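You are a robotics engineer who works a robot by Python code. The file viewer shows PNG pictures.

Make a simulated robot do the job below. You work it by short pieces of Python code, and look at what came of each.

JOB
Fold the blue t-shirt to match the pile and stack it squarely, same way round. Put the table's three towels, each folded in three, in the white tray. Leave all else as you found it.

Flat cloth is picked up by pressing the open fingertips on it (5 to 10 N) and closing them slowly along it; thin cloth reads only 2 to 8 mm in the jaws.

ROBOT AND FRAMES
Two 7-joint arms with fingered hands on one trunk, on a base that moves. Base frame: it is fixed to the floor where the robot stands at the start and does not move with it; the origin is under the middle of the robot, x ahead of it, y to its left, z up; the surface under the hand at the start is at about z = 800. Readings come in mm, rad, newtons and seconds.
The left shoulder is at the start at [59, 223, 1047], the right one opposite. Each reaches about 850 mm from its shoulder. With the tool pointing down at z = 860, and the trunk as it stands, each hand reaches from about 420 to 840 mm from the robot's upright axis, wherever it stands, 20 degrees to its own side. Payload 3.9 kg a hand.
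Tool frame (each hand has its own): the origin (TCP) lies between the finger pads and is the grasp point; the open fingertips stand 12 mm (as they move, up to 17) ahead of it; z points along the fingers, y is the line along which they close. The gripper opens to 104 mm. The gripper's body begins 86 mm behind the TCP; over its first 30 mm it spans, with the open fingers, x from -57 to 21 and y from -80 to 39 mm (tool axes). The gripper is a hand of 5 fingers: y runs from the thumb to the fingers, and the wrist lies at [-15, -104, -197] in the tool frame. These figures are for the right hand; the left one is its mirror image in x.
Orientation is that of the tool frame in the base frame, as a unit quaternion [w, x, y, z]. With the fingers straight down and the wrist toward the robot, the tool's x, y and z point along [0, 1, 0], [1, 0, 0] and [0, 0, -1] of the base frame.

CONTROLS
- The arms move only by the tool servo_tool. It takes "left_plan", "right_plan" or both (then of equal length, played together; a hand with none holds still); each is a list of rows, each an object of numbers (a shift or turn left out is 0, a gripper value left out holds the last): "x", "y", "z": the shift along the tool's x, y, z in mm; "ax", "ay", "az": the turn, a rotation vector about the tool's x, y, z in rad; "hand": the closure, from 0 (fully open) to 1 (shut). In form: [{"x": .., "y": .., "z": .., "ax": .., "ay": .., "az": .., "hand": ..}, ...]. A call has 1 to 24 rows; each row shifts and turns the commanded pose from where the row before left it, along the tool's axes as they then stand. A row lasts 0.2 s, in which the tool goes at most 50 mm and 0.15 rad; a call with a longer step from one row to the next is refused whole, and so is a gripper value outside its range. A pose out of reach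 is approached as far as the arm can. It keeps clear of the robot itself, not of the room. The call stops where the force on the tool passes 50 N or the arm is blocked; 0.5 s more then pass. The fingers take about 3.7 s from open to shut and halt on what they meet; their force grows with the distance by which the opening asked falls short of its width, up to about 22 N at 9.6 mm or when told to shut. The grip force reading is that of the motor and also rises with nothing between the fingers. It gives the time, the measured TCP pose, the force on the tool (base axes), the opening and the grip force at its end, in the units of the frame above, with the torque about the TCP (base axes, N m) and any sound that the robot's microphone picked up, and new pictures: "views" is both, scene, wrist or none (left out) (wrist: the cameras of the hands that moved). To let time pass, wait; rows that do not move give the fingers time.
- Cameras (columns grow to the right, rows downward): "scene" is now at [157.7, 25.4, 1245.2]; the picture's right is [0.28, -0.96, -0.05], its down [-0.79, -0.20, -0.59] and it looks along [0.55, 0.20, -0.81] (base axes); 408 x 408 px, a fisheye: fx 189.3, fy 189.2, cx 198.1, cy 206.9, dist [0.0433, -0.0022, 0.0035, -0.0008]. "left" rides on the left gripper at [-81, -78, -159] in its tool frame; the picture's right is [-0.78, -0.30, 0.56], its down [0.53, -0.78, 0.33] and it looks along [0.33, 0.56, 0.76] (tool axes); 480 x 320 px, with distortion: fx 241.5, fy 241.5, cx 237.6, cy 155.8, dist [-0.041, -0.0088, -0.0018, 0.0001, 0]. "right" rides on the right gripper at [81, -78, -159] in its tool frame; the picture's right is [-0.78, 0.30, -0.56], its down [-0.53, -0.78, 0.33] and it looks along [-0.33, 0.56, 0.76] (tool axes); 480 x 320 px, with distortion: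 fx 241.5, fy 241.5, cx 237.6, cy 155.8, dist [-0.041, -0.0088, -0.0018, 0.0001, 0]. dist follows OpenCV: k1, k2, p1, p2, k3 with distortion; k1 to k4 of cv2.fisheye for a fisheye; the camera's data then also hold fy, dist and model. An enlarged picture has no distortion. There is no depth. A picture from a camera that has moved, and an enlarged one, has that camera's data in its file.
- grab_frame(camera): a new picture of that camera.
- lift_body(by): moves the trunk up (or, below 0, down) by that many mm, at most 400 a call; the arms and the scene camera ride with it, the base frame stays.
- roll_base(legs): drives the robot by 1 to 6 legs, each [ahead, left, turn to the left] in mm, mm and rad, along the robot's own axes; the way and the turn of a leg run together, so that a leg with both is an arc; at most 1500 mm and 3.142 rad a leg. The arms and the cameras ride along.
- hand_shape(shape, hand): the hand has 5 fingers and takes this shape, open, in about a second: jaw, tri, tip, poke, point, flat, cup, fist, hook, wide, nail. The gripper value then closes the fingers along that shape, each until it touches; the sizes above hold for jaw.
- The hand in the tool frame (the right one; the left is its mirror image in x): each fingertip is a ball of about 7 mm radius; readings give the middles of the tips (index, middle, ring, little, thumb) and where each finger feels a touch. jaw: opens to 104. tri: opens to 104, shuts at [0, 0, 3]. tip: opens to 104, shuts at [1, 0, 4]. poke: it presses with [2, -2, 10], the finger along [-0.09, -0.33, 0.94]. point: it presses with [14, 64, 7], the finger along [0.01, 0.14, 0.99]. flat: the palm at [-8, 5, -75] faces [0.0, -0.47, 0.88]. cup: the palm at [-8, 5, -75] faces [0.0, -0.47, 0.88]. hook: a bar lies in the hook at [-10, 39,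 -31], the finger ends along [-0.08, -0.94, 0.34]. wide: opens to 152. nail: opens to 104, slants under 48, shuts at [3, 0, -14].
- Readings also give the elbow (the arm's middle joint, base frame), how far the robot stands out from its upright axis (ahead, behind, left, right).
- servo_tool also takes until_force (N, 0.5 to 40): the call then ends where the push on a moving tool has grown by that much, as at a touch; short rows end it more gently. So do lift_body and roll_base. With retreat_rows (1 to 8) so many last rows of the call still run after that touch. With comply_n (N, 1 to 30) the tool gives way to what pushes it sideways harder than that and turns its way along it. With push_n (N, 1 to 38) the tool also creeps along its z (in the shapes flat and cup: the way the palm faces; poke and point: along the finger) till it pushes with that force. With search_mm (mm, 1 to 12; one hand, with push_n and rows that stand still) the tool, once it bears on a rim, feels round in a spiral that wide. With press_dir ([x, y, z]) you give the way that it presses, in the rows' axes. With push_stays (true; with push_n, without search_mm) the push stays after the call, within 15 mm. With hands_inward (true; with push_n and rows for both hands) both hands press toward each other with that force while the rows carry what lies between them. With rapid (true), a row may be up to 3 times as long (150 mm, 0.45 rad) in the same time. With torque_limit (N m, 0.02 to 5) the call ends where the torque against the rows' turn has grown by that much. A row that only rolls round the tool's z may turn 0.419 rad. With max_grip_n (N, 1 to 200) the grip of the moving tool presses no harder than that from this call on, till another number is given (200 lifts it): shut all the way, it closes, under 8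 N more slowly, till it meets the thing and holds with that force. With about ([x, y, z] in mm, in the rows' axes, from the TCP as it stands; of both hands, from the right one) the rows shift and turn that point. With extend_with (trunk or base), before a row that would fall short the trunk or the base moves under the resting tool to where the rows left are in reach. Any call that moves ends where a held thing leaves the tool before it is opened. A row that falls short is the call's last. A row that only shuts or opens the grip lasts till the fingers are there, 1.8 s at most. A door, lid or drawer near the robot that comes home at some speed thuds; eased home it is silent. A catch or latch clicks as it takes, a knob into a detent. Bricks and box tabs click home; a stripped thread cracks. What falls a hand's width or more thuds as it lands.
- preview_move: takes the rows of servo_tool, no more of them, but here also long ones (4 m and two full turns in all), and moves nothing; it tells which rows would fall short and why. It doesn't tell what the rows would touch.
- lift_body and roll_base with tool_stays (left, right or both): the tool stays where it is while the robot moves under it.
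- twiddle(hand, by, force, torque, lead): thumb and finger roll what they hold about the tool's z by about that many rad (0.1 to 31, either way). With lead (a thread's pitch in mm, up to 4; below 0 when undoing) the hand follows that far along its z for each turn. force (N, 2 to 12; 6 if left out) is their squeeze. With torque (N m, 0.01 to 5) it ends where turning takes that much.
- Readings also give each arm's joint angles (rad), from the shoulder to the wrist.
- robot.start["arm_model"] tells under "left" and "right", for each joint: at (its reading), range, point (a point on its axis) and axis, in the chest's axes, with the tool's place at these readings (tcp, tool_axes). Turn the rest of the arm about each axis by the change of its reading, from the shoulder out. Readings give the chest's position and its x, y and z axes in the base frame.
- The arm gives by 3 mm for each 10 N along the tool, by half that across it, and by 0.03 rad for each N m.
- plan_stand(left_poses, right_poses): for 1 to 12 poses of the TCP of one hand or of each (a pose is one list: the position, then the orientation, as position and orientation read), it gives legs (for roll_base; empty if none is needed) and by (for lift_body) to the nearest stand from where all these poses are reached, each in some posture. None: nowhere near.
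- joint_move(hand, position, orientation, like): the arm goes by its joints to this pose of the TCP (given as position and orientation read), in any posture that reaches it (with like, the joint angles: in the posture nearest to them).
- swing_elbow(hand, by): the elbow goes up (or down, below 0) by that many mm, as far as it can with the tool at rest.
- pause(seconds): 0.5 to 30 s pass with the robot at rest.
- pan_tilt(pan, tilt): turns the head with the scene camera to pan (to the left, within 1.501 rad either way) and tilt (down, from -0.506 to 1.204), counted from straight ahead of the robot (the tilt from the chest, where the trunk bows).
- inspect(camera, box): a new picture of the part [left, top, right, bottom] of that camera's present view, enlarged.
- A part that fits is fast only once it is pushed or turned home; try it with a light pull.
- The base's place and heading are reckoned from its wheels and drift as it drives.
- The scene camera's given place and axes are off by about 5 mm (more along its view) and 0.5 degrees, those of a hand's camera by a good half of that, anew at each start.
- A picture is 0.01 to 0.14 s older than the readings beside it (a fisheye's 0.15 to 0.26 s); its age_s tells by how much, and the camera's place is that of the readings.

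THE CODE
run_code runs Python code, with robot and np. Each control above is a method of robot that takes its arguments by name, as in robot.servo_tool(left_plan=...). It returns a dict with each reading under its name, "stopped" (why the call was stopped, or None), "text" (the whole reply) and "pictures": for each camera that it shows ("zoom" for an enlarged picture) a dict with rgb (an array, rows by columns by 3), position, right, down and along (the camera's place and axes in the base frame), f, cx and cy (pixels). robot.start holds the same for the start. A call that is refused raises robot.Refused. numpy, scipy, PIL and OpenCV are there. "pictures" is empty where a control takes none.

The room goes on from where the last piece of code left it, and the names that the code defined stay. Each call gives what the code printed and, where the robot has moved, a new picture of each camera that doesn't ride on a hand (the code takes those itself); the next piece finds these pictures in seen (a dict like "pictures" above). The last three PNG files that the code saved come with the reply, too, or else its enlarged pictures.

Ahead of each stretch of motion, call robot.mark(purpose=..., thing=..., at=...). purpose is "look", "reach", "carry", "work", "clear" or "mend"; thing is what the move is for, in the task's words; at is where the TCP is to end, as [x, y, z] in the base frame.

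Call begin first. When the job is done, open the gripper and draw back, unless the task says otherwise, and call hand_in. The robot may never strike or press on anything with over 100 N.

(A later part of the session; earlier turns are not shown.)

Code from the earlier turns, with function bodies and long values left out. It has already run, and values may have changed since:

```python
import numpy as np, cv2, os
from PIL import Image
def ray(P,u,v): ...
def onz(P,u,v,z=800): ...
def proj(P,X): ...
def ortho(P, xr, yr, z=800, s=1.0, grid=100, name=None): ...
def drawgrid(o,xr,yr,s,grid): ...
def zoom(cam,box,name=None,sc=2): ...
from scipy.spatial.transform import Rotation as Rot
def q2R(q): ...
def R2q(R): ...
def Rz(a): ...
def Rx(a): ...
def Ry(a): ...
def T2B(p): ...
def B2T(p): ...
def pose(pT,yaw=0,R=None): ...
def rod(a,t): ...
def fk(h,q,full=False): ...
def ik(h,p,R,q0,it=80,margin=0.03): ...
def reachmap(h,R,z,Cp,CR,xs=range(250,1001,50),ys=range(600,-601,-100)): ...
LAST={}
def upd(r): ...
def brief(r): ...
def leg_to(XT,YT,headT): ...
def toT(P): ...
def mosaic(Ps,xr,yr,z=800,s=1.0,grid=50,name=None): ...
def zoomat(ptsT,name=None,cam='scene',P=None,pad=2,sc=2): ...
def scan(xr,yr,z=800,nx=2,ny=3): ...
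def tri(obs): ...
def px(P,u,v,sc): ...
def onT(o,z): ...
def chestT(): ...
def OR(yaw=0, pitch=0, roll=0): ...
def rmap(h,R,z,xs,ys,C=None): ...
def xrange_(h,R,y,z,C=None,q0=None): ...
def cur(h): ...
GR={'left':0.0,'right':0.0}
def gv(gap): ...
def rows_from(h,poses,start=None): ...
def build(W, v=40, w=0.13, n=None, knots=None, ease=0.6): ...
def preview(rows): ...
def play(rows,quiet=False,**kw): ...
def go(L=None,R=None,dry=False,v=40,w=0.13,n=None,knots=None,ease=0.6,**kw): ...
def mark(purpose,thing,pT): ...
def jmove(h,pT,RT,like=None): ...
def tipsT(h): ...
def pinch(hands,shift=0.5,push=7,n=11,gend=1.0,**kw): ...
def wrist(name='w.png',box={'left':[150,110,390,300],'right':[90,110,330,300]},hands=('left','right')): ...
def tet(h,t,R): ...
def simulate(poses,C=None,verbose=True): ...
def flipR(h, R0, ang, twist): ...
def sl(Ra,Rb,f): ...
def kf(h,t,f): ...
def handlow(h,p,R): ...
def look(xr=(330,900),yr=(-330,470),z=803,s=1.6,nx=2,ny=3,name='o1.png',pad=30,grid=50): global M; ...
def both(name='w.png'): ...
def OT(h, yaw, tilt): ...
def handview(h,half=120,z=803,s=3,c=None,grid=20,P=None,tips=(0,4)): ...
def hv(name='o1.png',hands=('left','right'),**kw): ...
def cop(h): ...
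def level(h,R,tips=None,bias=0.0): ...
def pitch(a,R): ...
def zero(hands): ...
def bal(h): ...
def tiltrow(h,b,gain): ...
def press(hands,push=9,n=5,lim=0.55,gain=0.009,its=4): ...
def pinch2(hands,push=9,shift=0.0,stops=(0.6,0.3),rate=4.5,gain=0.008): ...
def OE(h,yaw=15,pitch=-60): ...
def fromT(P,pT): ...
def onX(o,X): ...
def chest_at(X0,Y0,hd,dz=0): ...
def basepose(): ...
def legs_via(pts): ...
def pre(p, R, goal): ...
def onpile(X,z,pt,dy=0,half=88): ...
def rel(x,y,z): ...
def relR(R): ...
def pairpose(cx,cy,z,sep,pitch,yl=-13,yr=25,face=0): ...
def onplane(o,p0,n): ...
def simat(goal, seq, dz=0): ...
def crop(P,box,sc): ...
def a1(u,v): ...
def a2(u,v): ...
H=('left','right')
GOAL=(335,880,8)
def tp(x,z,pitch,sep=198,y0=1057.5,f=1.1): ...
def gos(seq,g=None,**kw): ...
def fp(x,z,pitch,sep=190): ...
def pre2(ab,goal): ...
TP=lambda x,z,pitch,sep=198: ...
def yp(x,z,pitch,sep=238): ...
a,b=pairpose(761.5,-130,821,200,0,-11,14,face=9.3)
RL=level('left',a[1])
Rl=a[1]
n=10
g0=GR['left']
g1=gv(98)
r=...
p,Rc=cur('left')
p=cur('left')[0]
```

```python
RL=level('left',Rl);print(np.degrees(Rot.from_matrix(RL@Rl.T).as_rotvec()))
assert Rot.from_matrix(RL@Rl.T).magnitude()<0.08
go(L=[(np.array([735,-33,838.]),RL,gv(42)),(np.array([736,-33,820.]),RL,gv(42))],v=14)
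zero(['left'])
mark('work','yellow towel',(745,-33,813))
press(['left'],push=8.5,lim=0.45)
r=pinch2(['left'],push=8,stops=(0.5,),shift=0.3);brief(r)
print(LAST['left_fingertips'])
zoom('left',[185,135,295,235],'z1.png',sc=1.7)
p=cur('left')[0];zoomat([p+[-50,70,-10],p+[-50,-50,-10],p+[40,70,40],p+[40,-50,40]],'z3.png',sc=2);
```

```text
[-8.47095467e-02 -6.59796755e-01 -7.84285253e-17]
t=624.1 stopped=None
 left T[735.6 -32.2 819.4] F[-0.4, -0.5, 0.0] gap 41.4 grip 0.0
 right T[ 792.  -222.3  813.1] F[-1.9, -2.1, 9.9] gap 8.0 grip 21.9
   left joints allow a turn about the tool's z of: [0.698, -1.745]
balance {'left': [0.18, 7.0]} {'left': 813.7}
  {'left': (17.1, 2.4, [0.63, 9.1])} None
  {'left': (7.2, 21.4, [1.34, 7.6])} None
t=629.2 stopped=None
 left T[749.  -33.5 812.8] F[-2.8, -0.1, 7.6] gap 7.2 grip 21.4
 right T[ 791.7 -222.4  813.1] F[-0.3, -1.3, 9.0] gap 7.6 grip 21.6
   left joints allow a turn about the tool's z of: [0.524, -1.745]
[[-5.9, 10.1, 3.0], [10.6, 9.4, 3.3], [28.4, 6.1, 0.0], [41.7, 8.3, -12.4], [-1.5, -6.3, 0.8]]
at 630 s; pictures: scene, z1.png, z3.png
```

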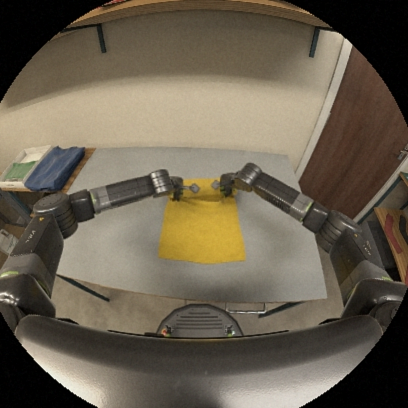

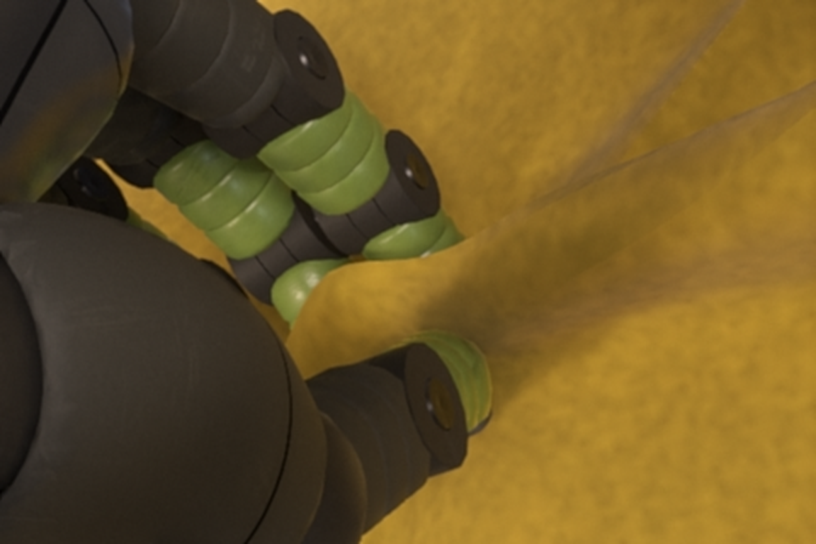

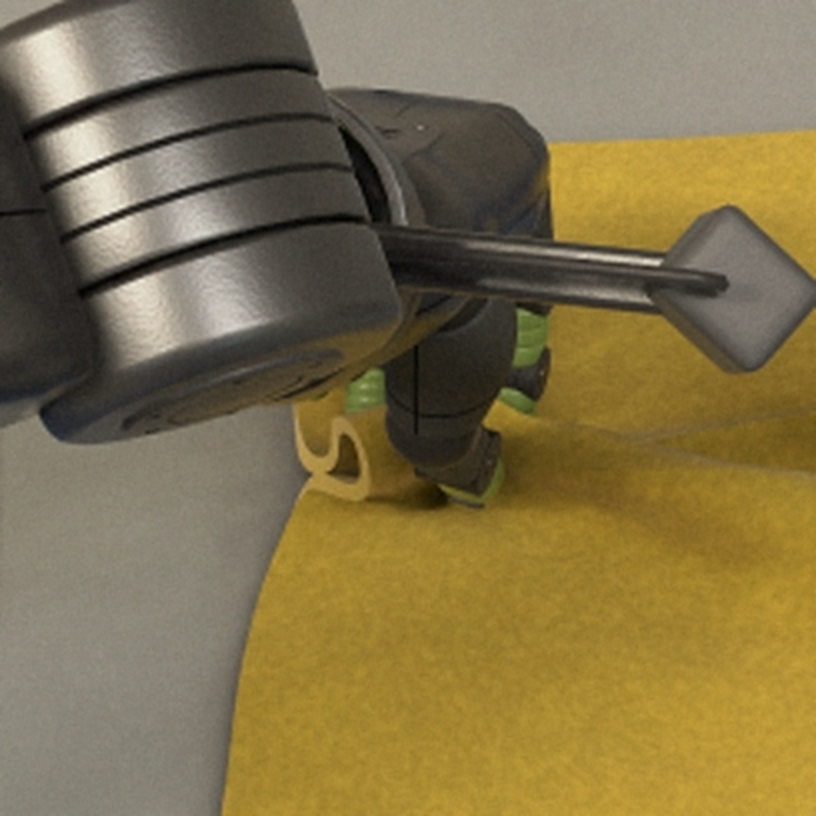

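```python
fin=pre2(pairpose(945,1057,1208,198,-8,-11,14,face=1),GOAL)
mark('carry','yellow towel',(fin[0][0]+fin[1][0])/2)
r=gos([pairpose(770,-128,850,196,0,-11,14,face=11.5),pairpose(768,-100,1000,198,-3,-11,14,face=7),fin],v=30)
c=(cur('left')[0]+cur('right')[0])/2
Zh=zoomat([c+[0,190,20],c+[0,-190,20],c+[0,190,-370],c+[0,-190,-370]],'z1.png',sc=2)
both()
```

```text
t=634.3 stopped=None
 left T[ 801.3   83.3 1202.9] F[-0.3, -0.4, -0.8] gap 3.0 grip 22.3
 right T[ 800.  -114.4 1202.3] F[-0.6, 0.2, -0.5] gap 6.1 grip 21.8
   left joints allow a turn about the tool's z of: [1.047, -1.745]
   right joints allow a turn about the tool's z of: [1.222, -1.396]
at 638 s; pictures: scene, z1.png, w.png
```

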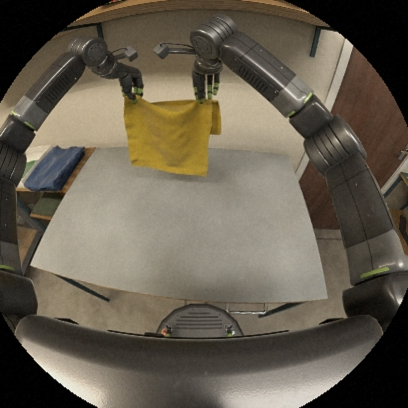

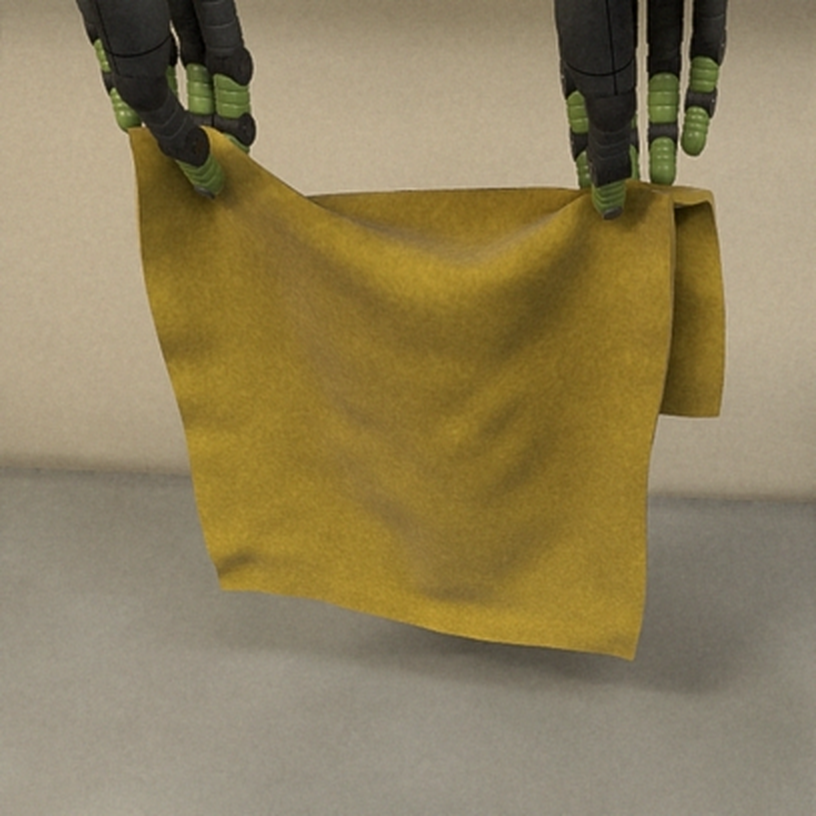

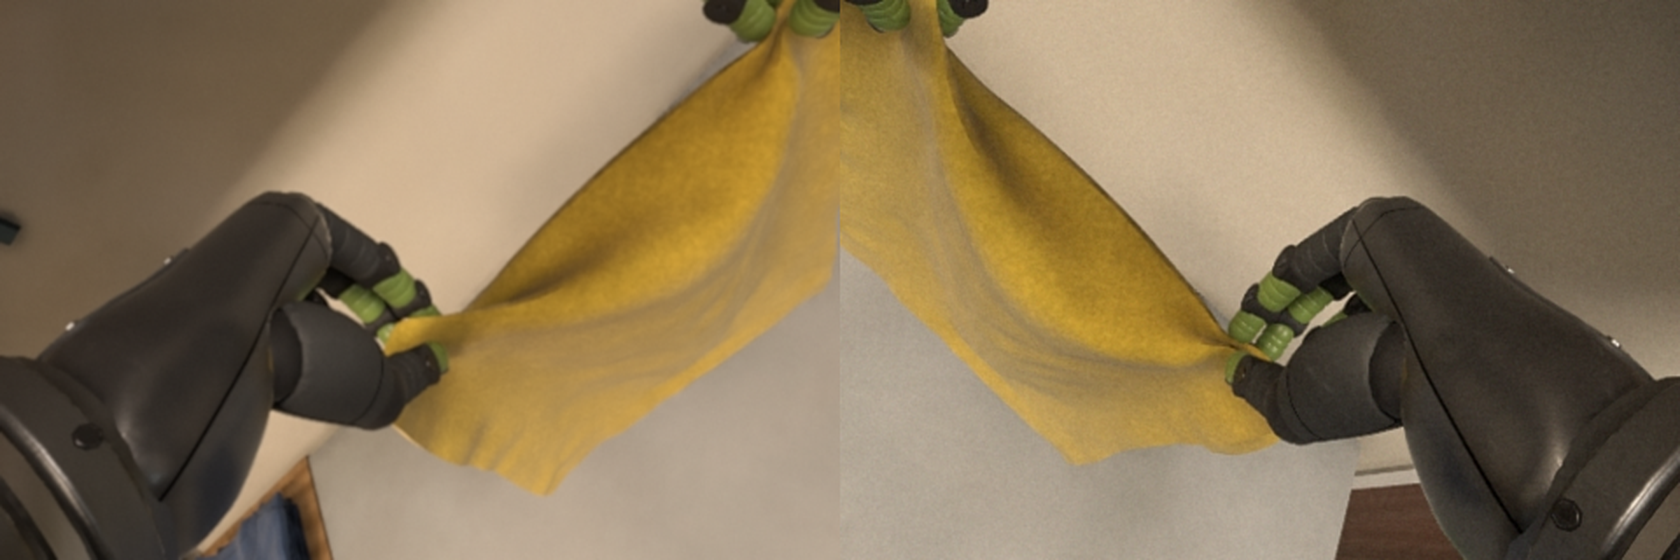

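```python
PL=robot.grab_frame(camera='left')['pictures']['left'];PR=robot.grab_frame(camera='right')['pictures']['right'];sc=840/480
BL=tri([px(Zh,221,590,2),px(PL,547,495,sc)]);BR=tri([px(Zh,634,659,2),px(PR,1076-840,464,sc)])
print('BL',BL[0]-c,BL[1],'BR',BR[0]-c,BR[1])
n_=Rz(np.radians(0))@[1,0,0]
for n,uv in dict(BL=(221,590),BM=(430,628),BR=(634,659),flapR=(720,415),flapTop=(712,193),topL=(131,130),topR=(672,190)).items():
    print(n,[np.round(onplane(px(Zh,*uv,2),c+d*n_,n_)-c) for d in (0,15,30)])
zoomat([c+[0,-60,30],c+[0,-190,30],c+[0,-60,-160],c+[0,-190,-160]],'z2.png',sc=2)
zoomat([c+[0,60,40],c+[0,190,40],c+[0,60,-160],c+[0,190,-160]],'z3.png',sc=2);
```

```text
BL [ -10.84379031  170.28095102 -266.4       ] [0.3, 0.3] BR [  -6.84379031 -124.91904898 -299.1       ] [1.7, 1.7]
BL [array([   0.,  178., -276.]), array([  15.,  187., -290.]), array([  30.,  197., -303.])]
BM [array([   0.,   26., -295.]), array([  15.,   31., -309.]), array([  30.,   37., -323.])]
BR [array([   0., -123., -307.]), array([  15., -122., -321.]), array([  30., -121., -335.])]
flapR [array([   0., -165., -113.]), array([  15., -165., -122.]), array([  30., -165., -130.])]
flapTop [array([   0., -150.,    1.]), array([  15., -150.,   -5.]), array([  30., -149.,  -10.])]
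topL [array([  0., 135.,  15.]), array([ 15., 144.,   9.]), array([ 30., 152.,   4.])]
topR [array([   0., -131.,    1.]), array([  15., -130.,   -4.]), array([  30., -129.,  -10.])]
at 644 s; pictures: z2.png, z3.png
```

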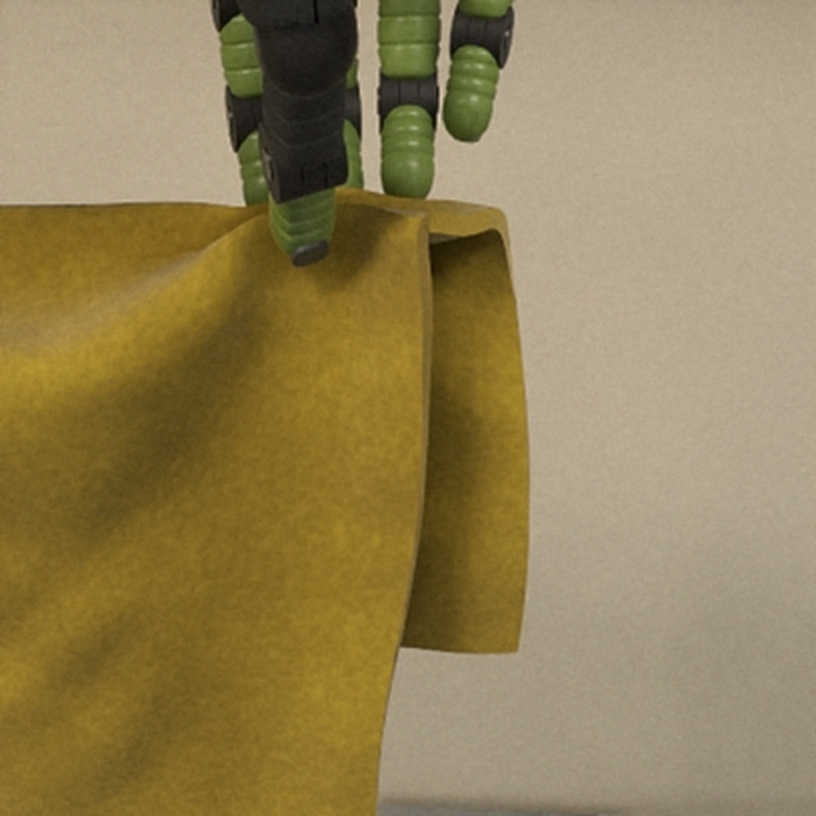

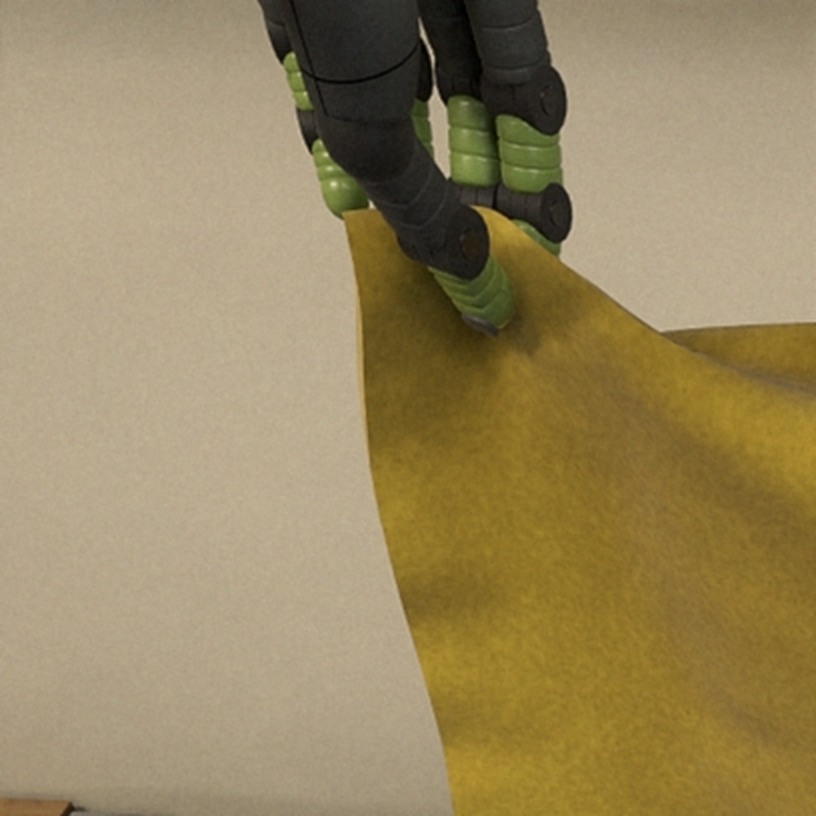

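```python
def yq(x,z,pitch,dzl=0,dxl=0,sep=198):
    a,b=pairpose(x,-75+(x-750)*np.tan(np.radians(7)),z,sep,pitch,-11,14,face=7)
    return (a[0]+[dxl,0,dzl],a[1]),(b[0]-[dxl,0,dzl],b[1])
lay=[yq(875,1135,-15,-9),yq(878,1092,-15,-10),yq(765,978,-18,-9),yq(655,870,-24,-5,4),yq(612,832,-28,0,8)]
rows,poses,g=build({'left':[(s[0][0],s[0][1],None) for s in lay],'right':[(s[1][0],s[1][1],None) for s in lay]},26,0.13)
t_=preview(rows);print(t_)
if 'every row' in t_:
    mark('mend','yellow towel',(612,-92,832))
    gos(lay,v=26)
    gos([yq(596,832,-28,0,8)],g=gv(30),v=8,n=6,quiet=True)
    gos([yq(590,868,-22,0,6),yq(690,885,-5)],g=[gv(34),gv(34)],v=25)
    look(xr=(520,960),yr=(-300,150),z=804,s=2,nx=2,ny=2,name='z1.png')
    hv(half=210,s=1.8,z=804)
```

```text
every row is in reach
left fingertips at the last pose, as now bent (base frame): [[605.0, 126.0, 834.0], [599.0, 143.0, 835.0], [592.0, 158.0, 837.0], [586.0, 171.0, 850.0], [588.0, 128.0, 829.0]]
right fingertips at the last pose, as now bent (base frame): [[649.0, -46.0, 832.0], [658.0, -61.0, 834.0], [661.0, -78.0, 837.0], [665.0, -91.0, 850.0], [639.0, -60.0, 827.0]]
t=654.4 stopped=None
 left T[606.7   6.  833.1] F[-0.5, 0.0, -0.4] gap 2.3 grip 22.1
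 right T[ 617.1 -189.2  831.5] F[-0.2, -0.2, 0.0] gap 6.1 grip 21.7
   left joints allow a turn about the tool's z of: [1.571, -1.92]
   right joints allow a turn about the tool's z of: [1.745, -1.745]
t=659.1 stopped=None
 left T[678.3  15.  885.4] F[-0.6, 0.0, 0.0] gap 33.4 grip 0.0
 right T[ 702.5 -180.2  886. ] F[-0.4, 0.3, 0.0] gap 31.9 grip 0.0
   left joints allow a turn about the tool's z of: [3.491, -2.269]
   right joints allow a turn about the tool's z of: [2.269, -3.491]
at 659 s; pictures: scene, z1.png, o1.png
```

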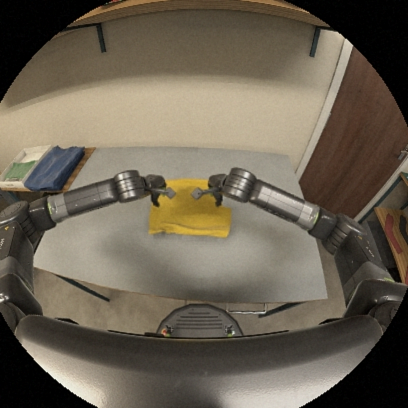

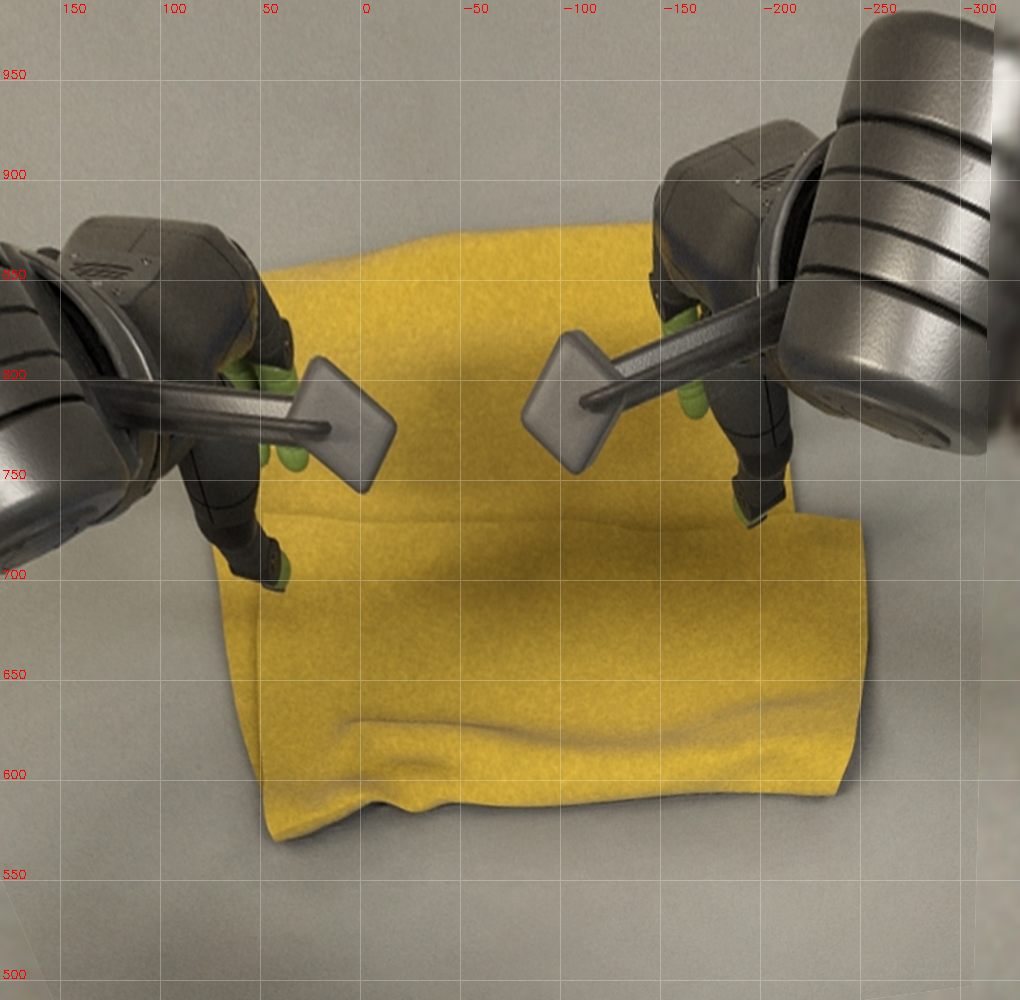

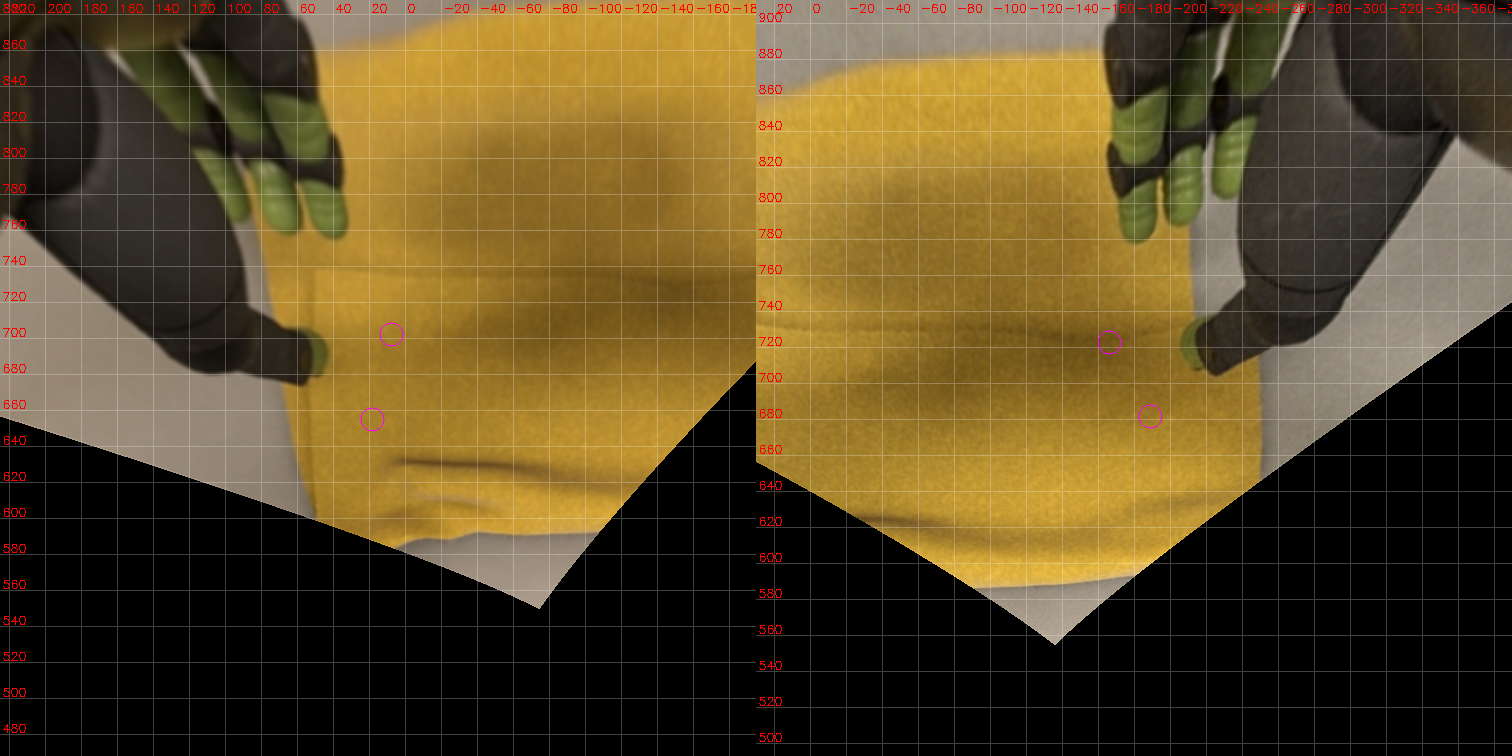

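```python
Image.fromarray(np.hstack([handview('right',half=120,z=804,s=3,c=np.array([800,20,0])),handview('left',half=120,z=804,s=3,c=np.array([820,-170,0]))])).save('z2.png')
both()
```

```text
at 659 s; pictures: z2.png, w.png
```

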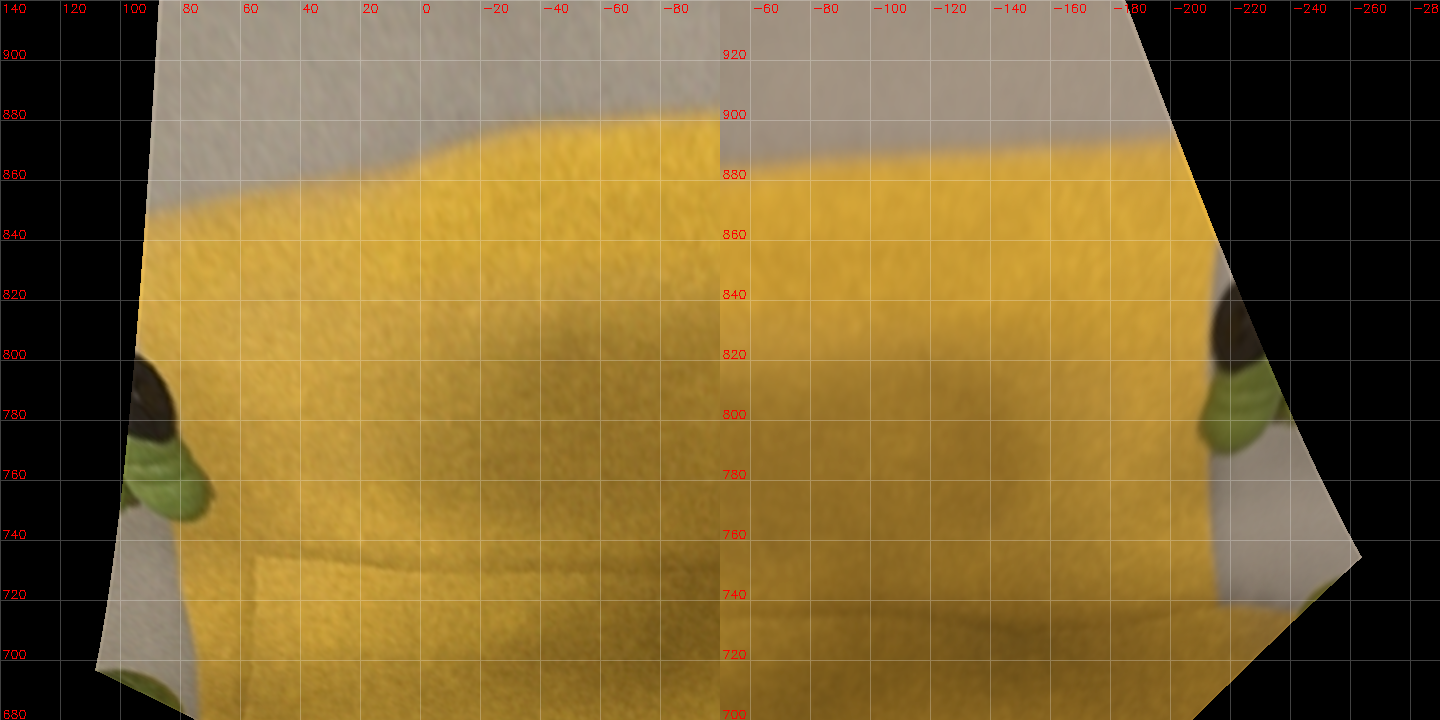

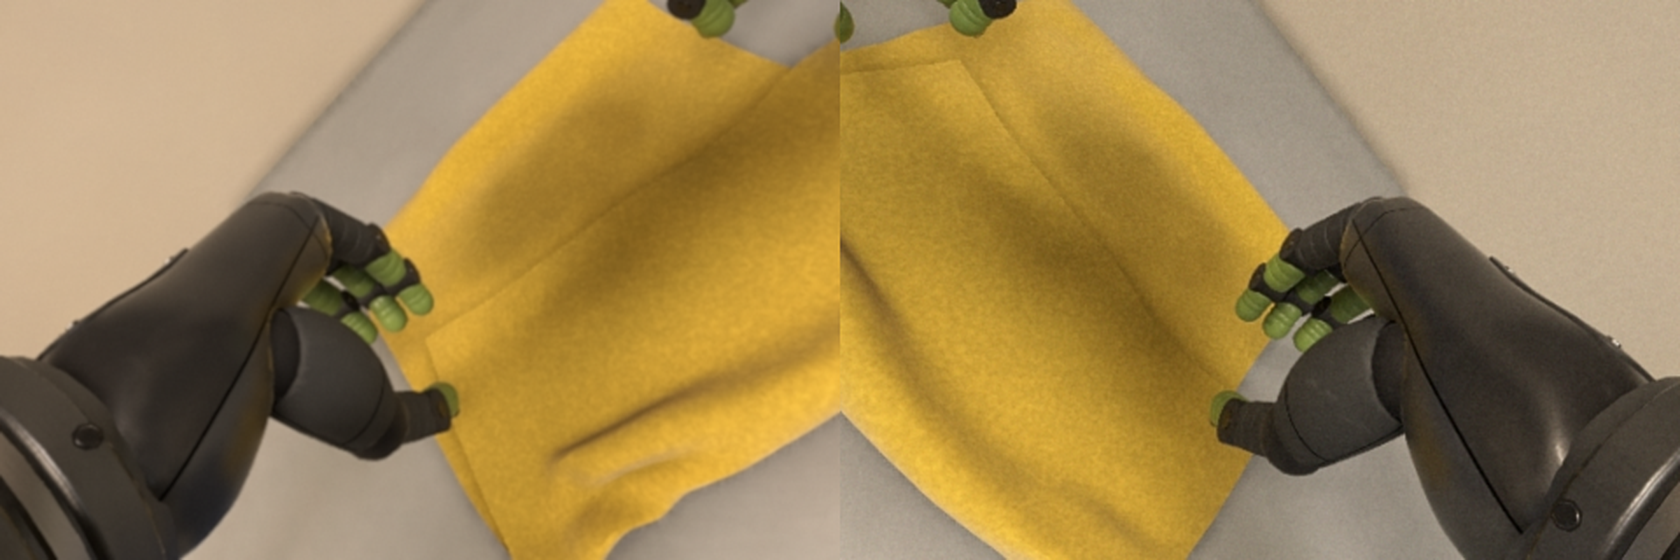

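```python
a,b=pairpose(736,-71,824,198,0,-11,14,face=8)
RL=level('left',a[1],bias=-2);RR=level('right',b[1],bias=-2)
assert Rot.from_matrix(RL@a[1].T).magnitude()<0.12 and Rot.from_matrix(RR@b[1].T).magnitude()<0.12
mark('mend','yellow towel',(736,-71,816))
go(L=[(np.array([728,26,845.]),RL,gv(27)),(np.array([731,27,823.]),RL,gv(27))],R=[(np.array([738,-169,845.]),RR,gv(32)),(np.array([741,-168,823.]),RR,gv(32))],v=20,quiet=True)
zero(H)
press(H,push=5,its=2)
n=13;pl={}
for h,gap1 in(('left',96),('right',86)):
    g0=GR[h];g1=gv(gap1);pl[h+'_plan']=[dict(y=round(0.5*104*(g1-g0)/n,3),hand=round(g0+(g1-g0)*(i+1)/n,4)) for i in range(n)]+[dict(x=0.0)]*2;GR[h]=g1
r=upd(robot.servo_tool(**pl,push_n=5));brief(r)
hv(half=190,s=2,z=804)
look(xr=(480,960),yr=(-300,150),z=804,s=1.8,nx=2,ny=2,name='z1.png')
```

```text
balance {'left': [-0.15, 4.1], 'right': [-0.97, 3.7]} {'left': 816.1, 'right': 816.2}
balance {'left': [0.01, 3.9], 'right': [-0.61, 4.5]} {'left': 815.2, 'right': 815.5}
balance {'left': [-0.56, 6.3], 'right': [-0.51, 5.0]} {'left': 815.1, 'right': 815.6}
t=668.3 stopped=None
 left T[696.   28.7 814.4] F[-0.7, -0.3, 6.5] gap 93.9 grip 0.1
 right T[ 716.3 -178.   815.2] F[-0.5, 0.5, 4.8] gap 85.1 grip 0.1
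   left joints allow a turn about the tool's z of: [2.094, -2.443]
   right joints allow a turn about the tool's z of: [2.094, -1.92]
at 668 s; pictures: scene, o1.png, z1.png
```

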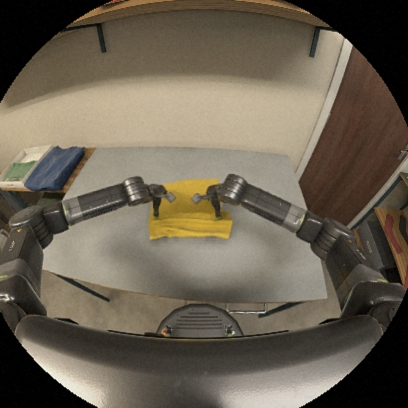

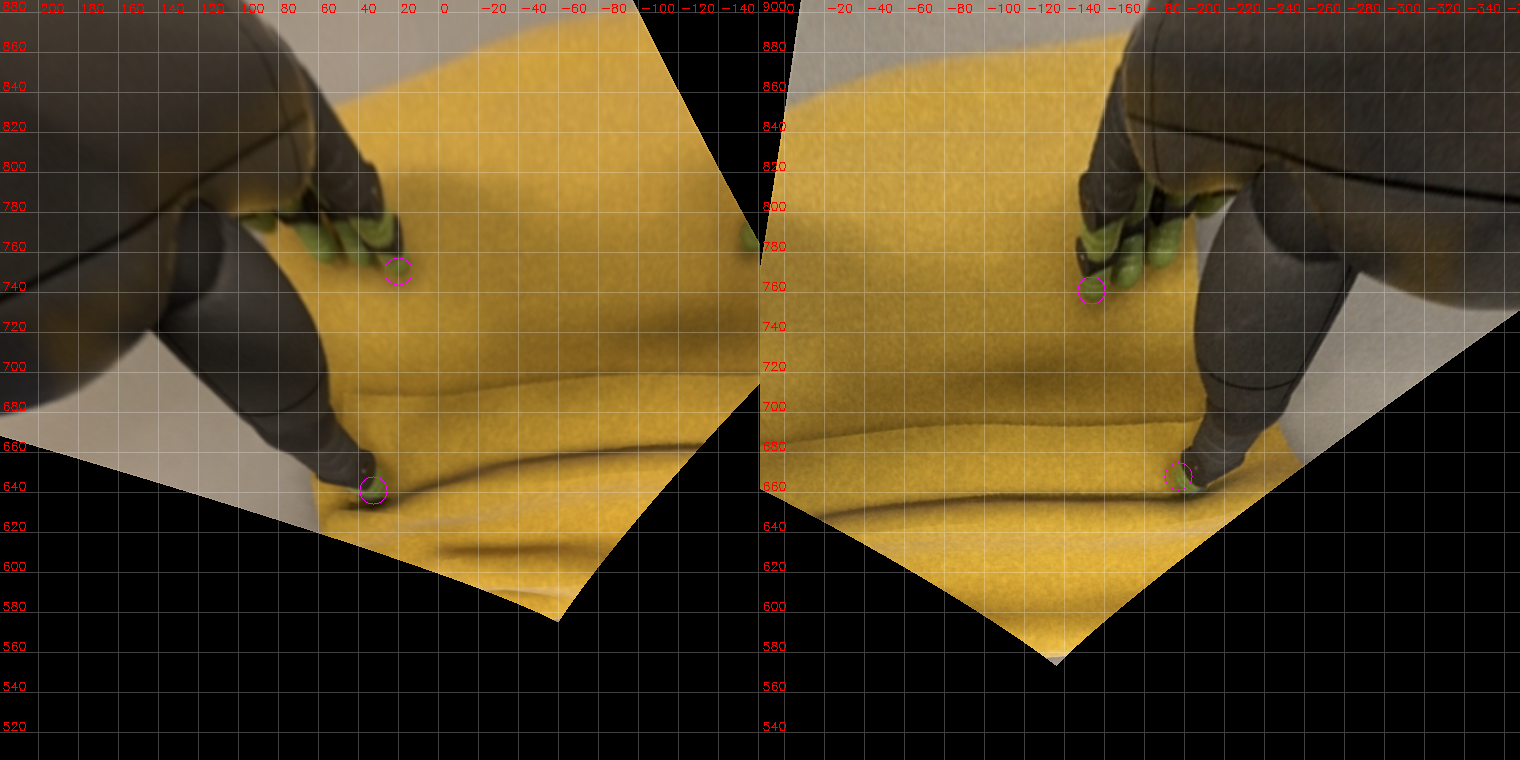

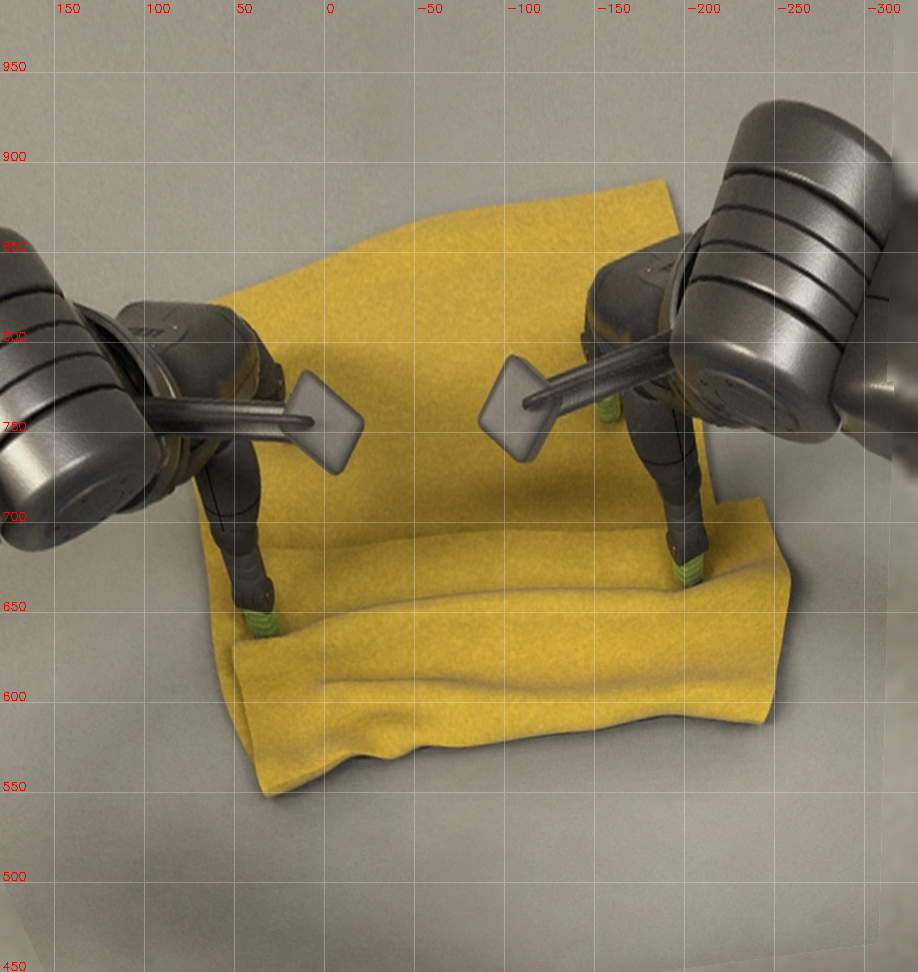

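```python
RLn=OR(3);RRn=OR(26)
pl_,_=cur('left');pr_,_=cur('right')
tipsL=[[-6,21,3.3],[11,21,3.8],[28,21,0],[43,21,-13],[0,-21,2]]
RL=level('left',RLn,tips=tipsL,bias=-3.5);RR=level('right',RRn)
print(Rot.from_matrix(RL@RLn.T).magnitude(),Rot.from_matrix(RR@RRn.T).magnitude())
mark('mend','yellow towel',(695,23,816))
go(L=[(pl_+[0,0,22],None,gv(90)),(np.array([696,23,845.]),RL,gv(50)),(np.array([695,23,838.]),RL,gv(30)),(np.array([695,23,822.]),RL,gv(29))],
   R=[(pr_+[0,0,22],None,gv(82)),(np.array([738,-164,845.]),RR,gv(50)),(np.array([744,-161,836.]),RR,gv(42)),(np.array([744,-161,821.]),RR,gv(42))],v=16)
zero(H)
hv(half=170,s=2.2,z=804)
```

```text
0.039197424375568966 0.00971392782829835
t=671.3 stopped=None
 left T[694.8  23.3 819. ] F[-0.4, -0.2, -0.3] gap 30.0 grip 0.0
 right T[ 743.3 -161.5  818.4] F[-0.6, 0.3, 0.3] gap 43.3 grip 0.1
   left joints allow a turn about the tool's z of: [2.094, -2.269]
   right joints allow a turn about the tool's z of: [1.92, -1.571]
at 672 s; pictures: scene, o1.png
```

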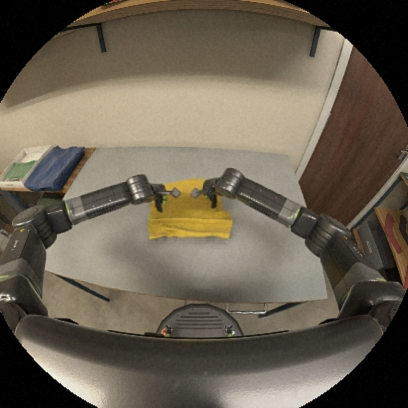

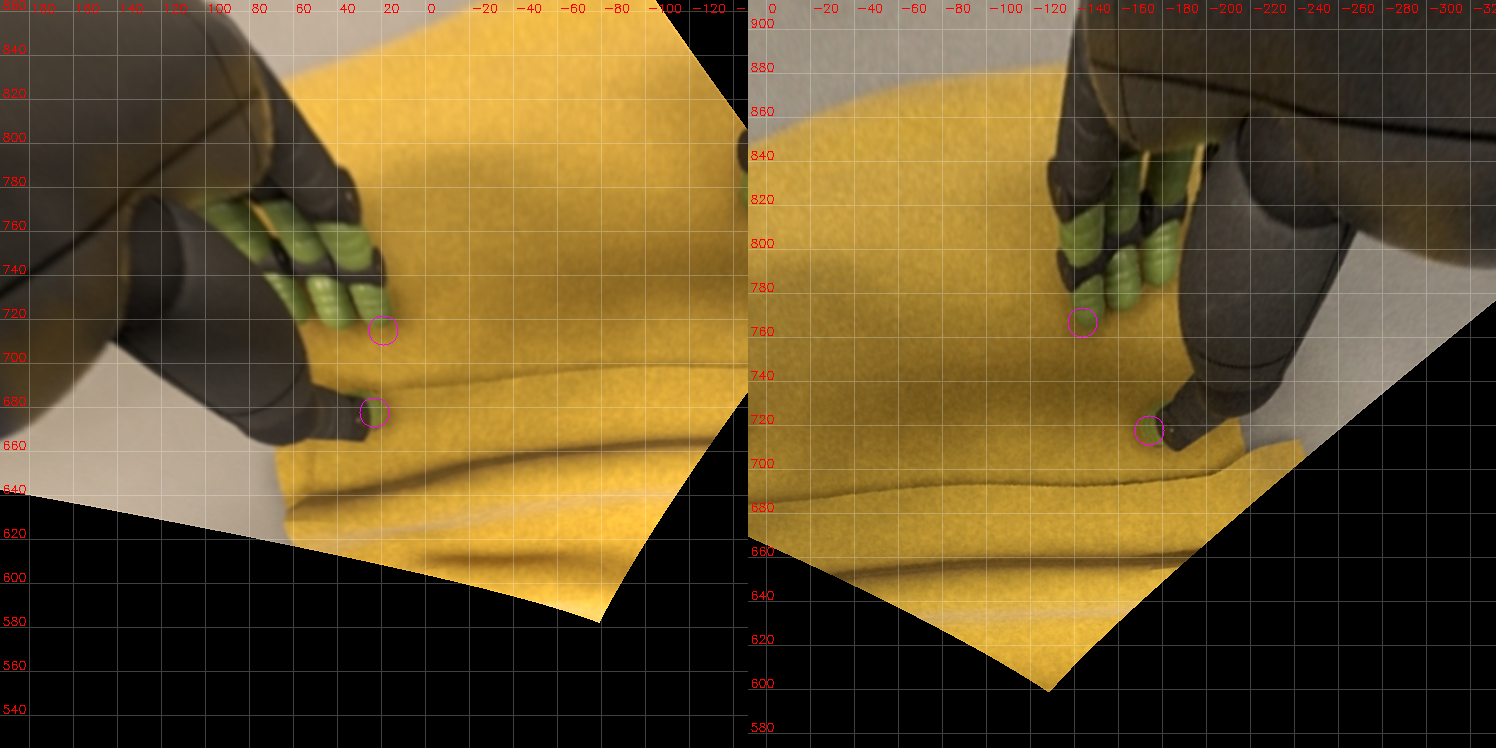

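```python
press(['right'],push=8.5,lim=0.45)
h='left';tg=0.45
r=upd(robot.servo_tool(left_plan=[dict(x=0.0)]*4,push_n=8));print(bal(h),cur(h)[0])
for it in range(3):
    b_=bal(h)[0]
    if abs(b_-tg)<0.3:break
    r=upd(robot.servo_tool(left_plan=[dict(ax=tiltrow(h,b_-tg,0.010))]*2+[dict(x=0.0)],push_n=8));print(bal(h),cur(h)[0])
for gap1 in (58,86):
    g0=GR[h];g1=gv(gap1);n=6;b_=bal(h)[0];a_=tiltrow(h,b_-tg,0.008) if abs(b_-tg)>0.3 else 0.0
    r=upd(robot.servo_tool(left_plan=[dict(y=round(0.5*104*(g1-g0)/n,3),ax=a_ if i<2 else 0.0,hand=round(g0+(g1-g0)*(i+1)/n,4)) for i in range(n)]+[dict(x=0.0)],push_n=8));GR[h]=g1;print(bal(h),cur(h)[0],LAST['left_finger_gap'])
hv(half=170,s=2.2,z=804)
look(xr=(480,960),yr=(-300,150),z=804,s=1.8,nx=2,ny=2,name='z1.png')
```

```text
balance {'right': [-0.18, 10.3]} {'right': 814.0}
(-0.18931834445020057, 9.0) [694.38866619  23.11082584 815.4       ]
(0.010236200028251546, 7.0) [694.58436798  23.06958501 815.3       ]
(0.07453809168189414, 8.200000000000001) [694.48126589  22.58033051 815.4       ]
(0.014249132755592843, 8.9) [695.24870385  22.82739118 815.5       ]
(0.7457960987445418, 7.1) [681.33773833  22.28421713 815.5       ] 44.8
(1.0060967179553788, 6.6) [666.32979249  21.87001679 816.5       ] 90.1
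at 682 s; pictures: scene, o1.png, z1.png
```

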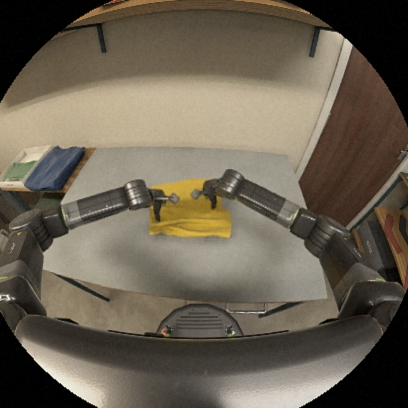

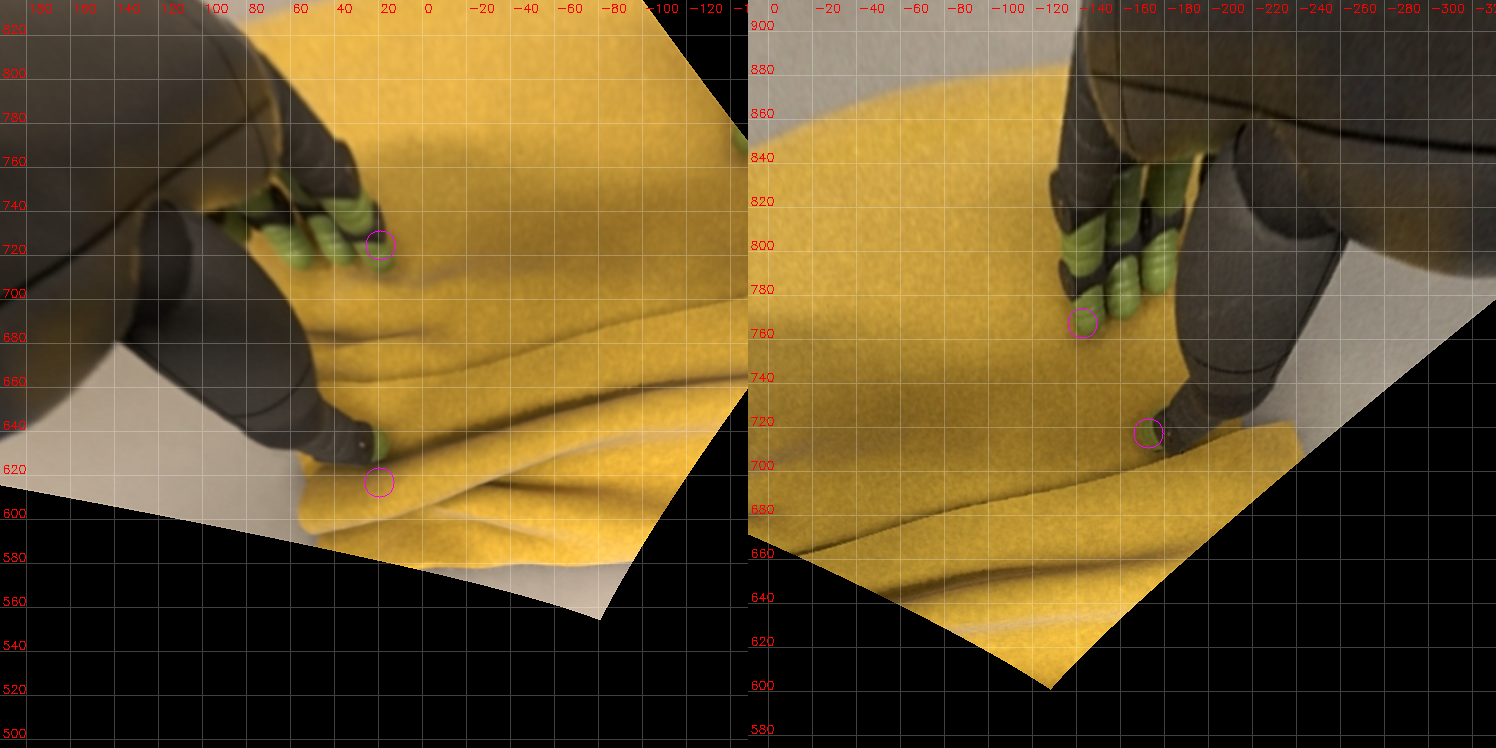

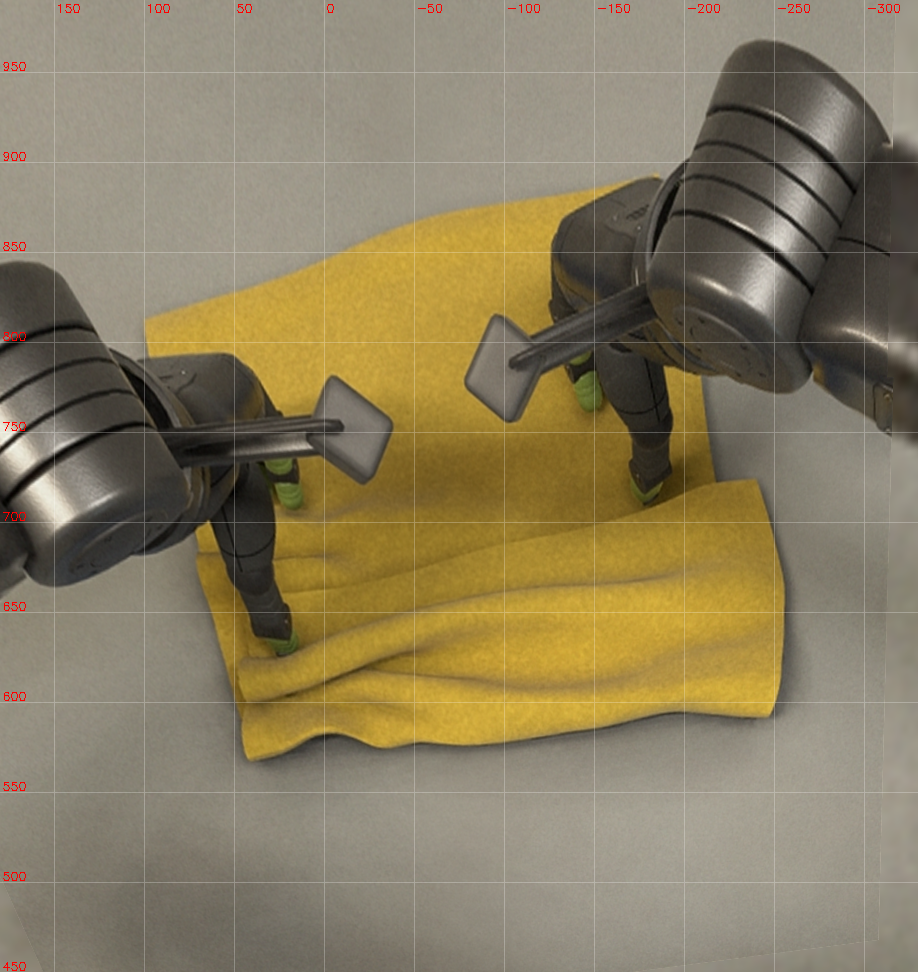

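```python
pl_,_=cur('left')
RL=level('left',RLn,tips=tipsL,bias=0)
mark('reach','yellow towel',(694,23,818))
go(L=[(pl_+[0,0,18],None,gv(86)),(np.array([693,23,836.]),RL,gv(40)),(np.array([695,23,834.]),RL,gv(32)),(np.array([695,23,820.]),RL,gv(32))],v=14)
zero(['left'])
hv(hands=('left',),half=110,s=4,z=805,tips=(0,1,2,4))
p=cur('left')[0];zoomat([p+[-70,70,-15],p+[-70,-50,-15],p+[40,70,30],p+[40,-50,30]],'z3.png',sc=2);
```

```text
t=684.8 stopped=None
 left T[693.6  22.9 815.9] F[-0.8, -0.4, 0.8] gap 31.9 grip 0.1
 right T[ 744.2 -161.3  813.4] F[-0.3, -0.7, 9.4] gap 43.3 grip 0.0
   left joints allow a turn about the tool's z of: [0.698, -2.443]
at 685 s; pictures: scene, o1.png, z3.png
```

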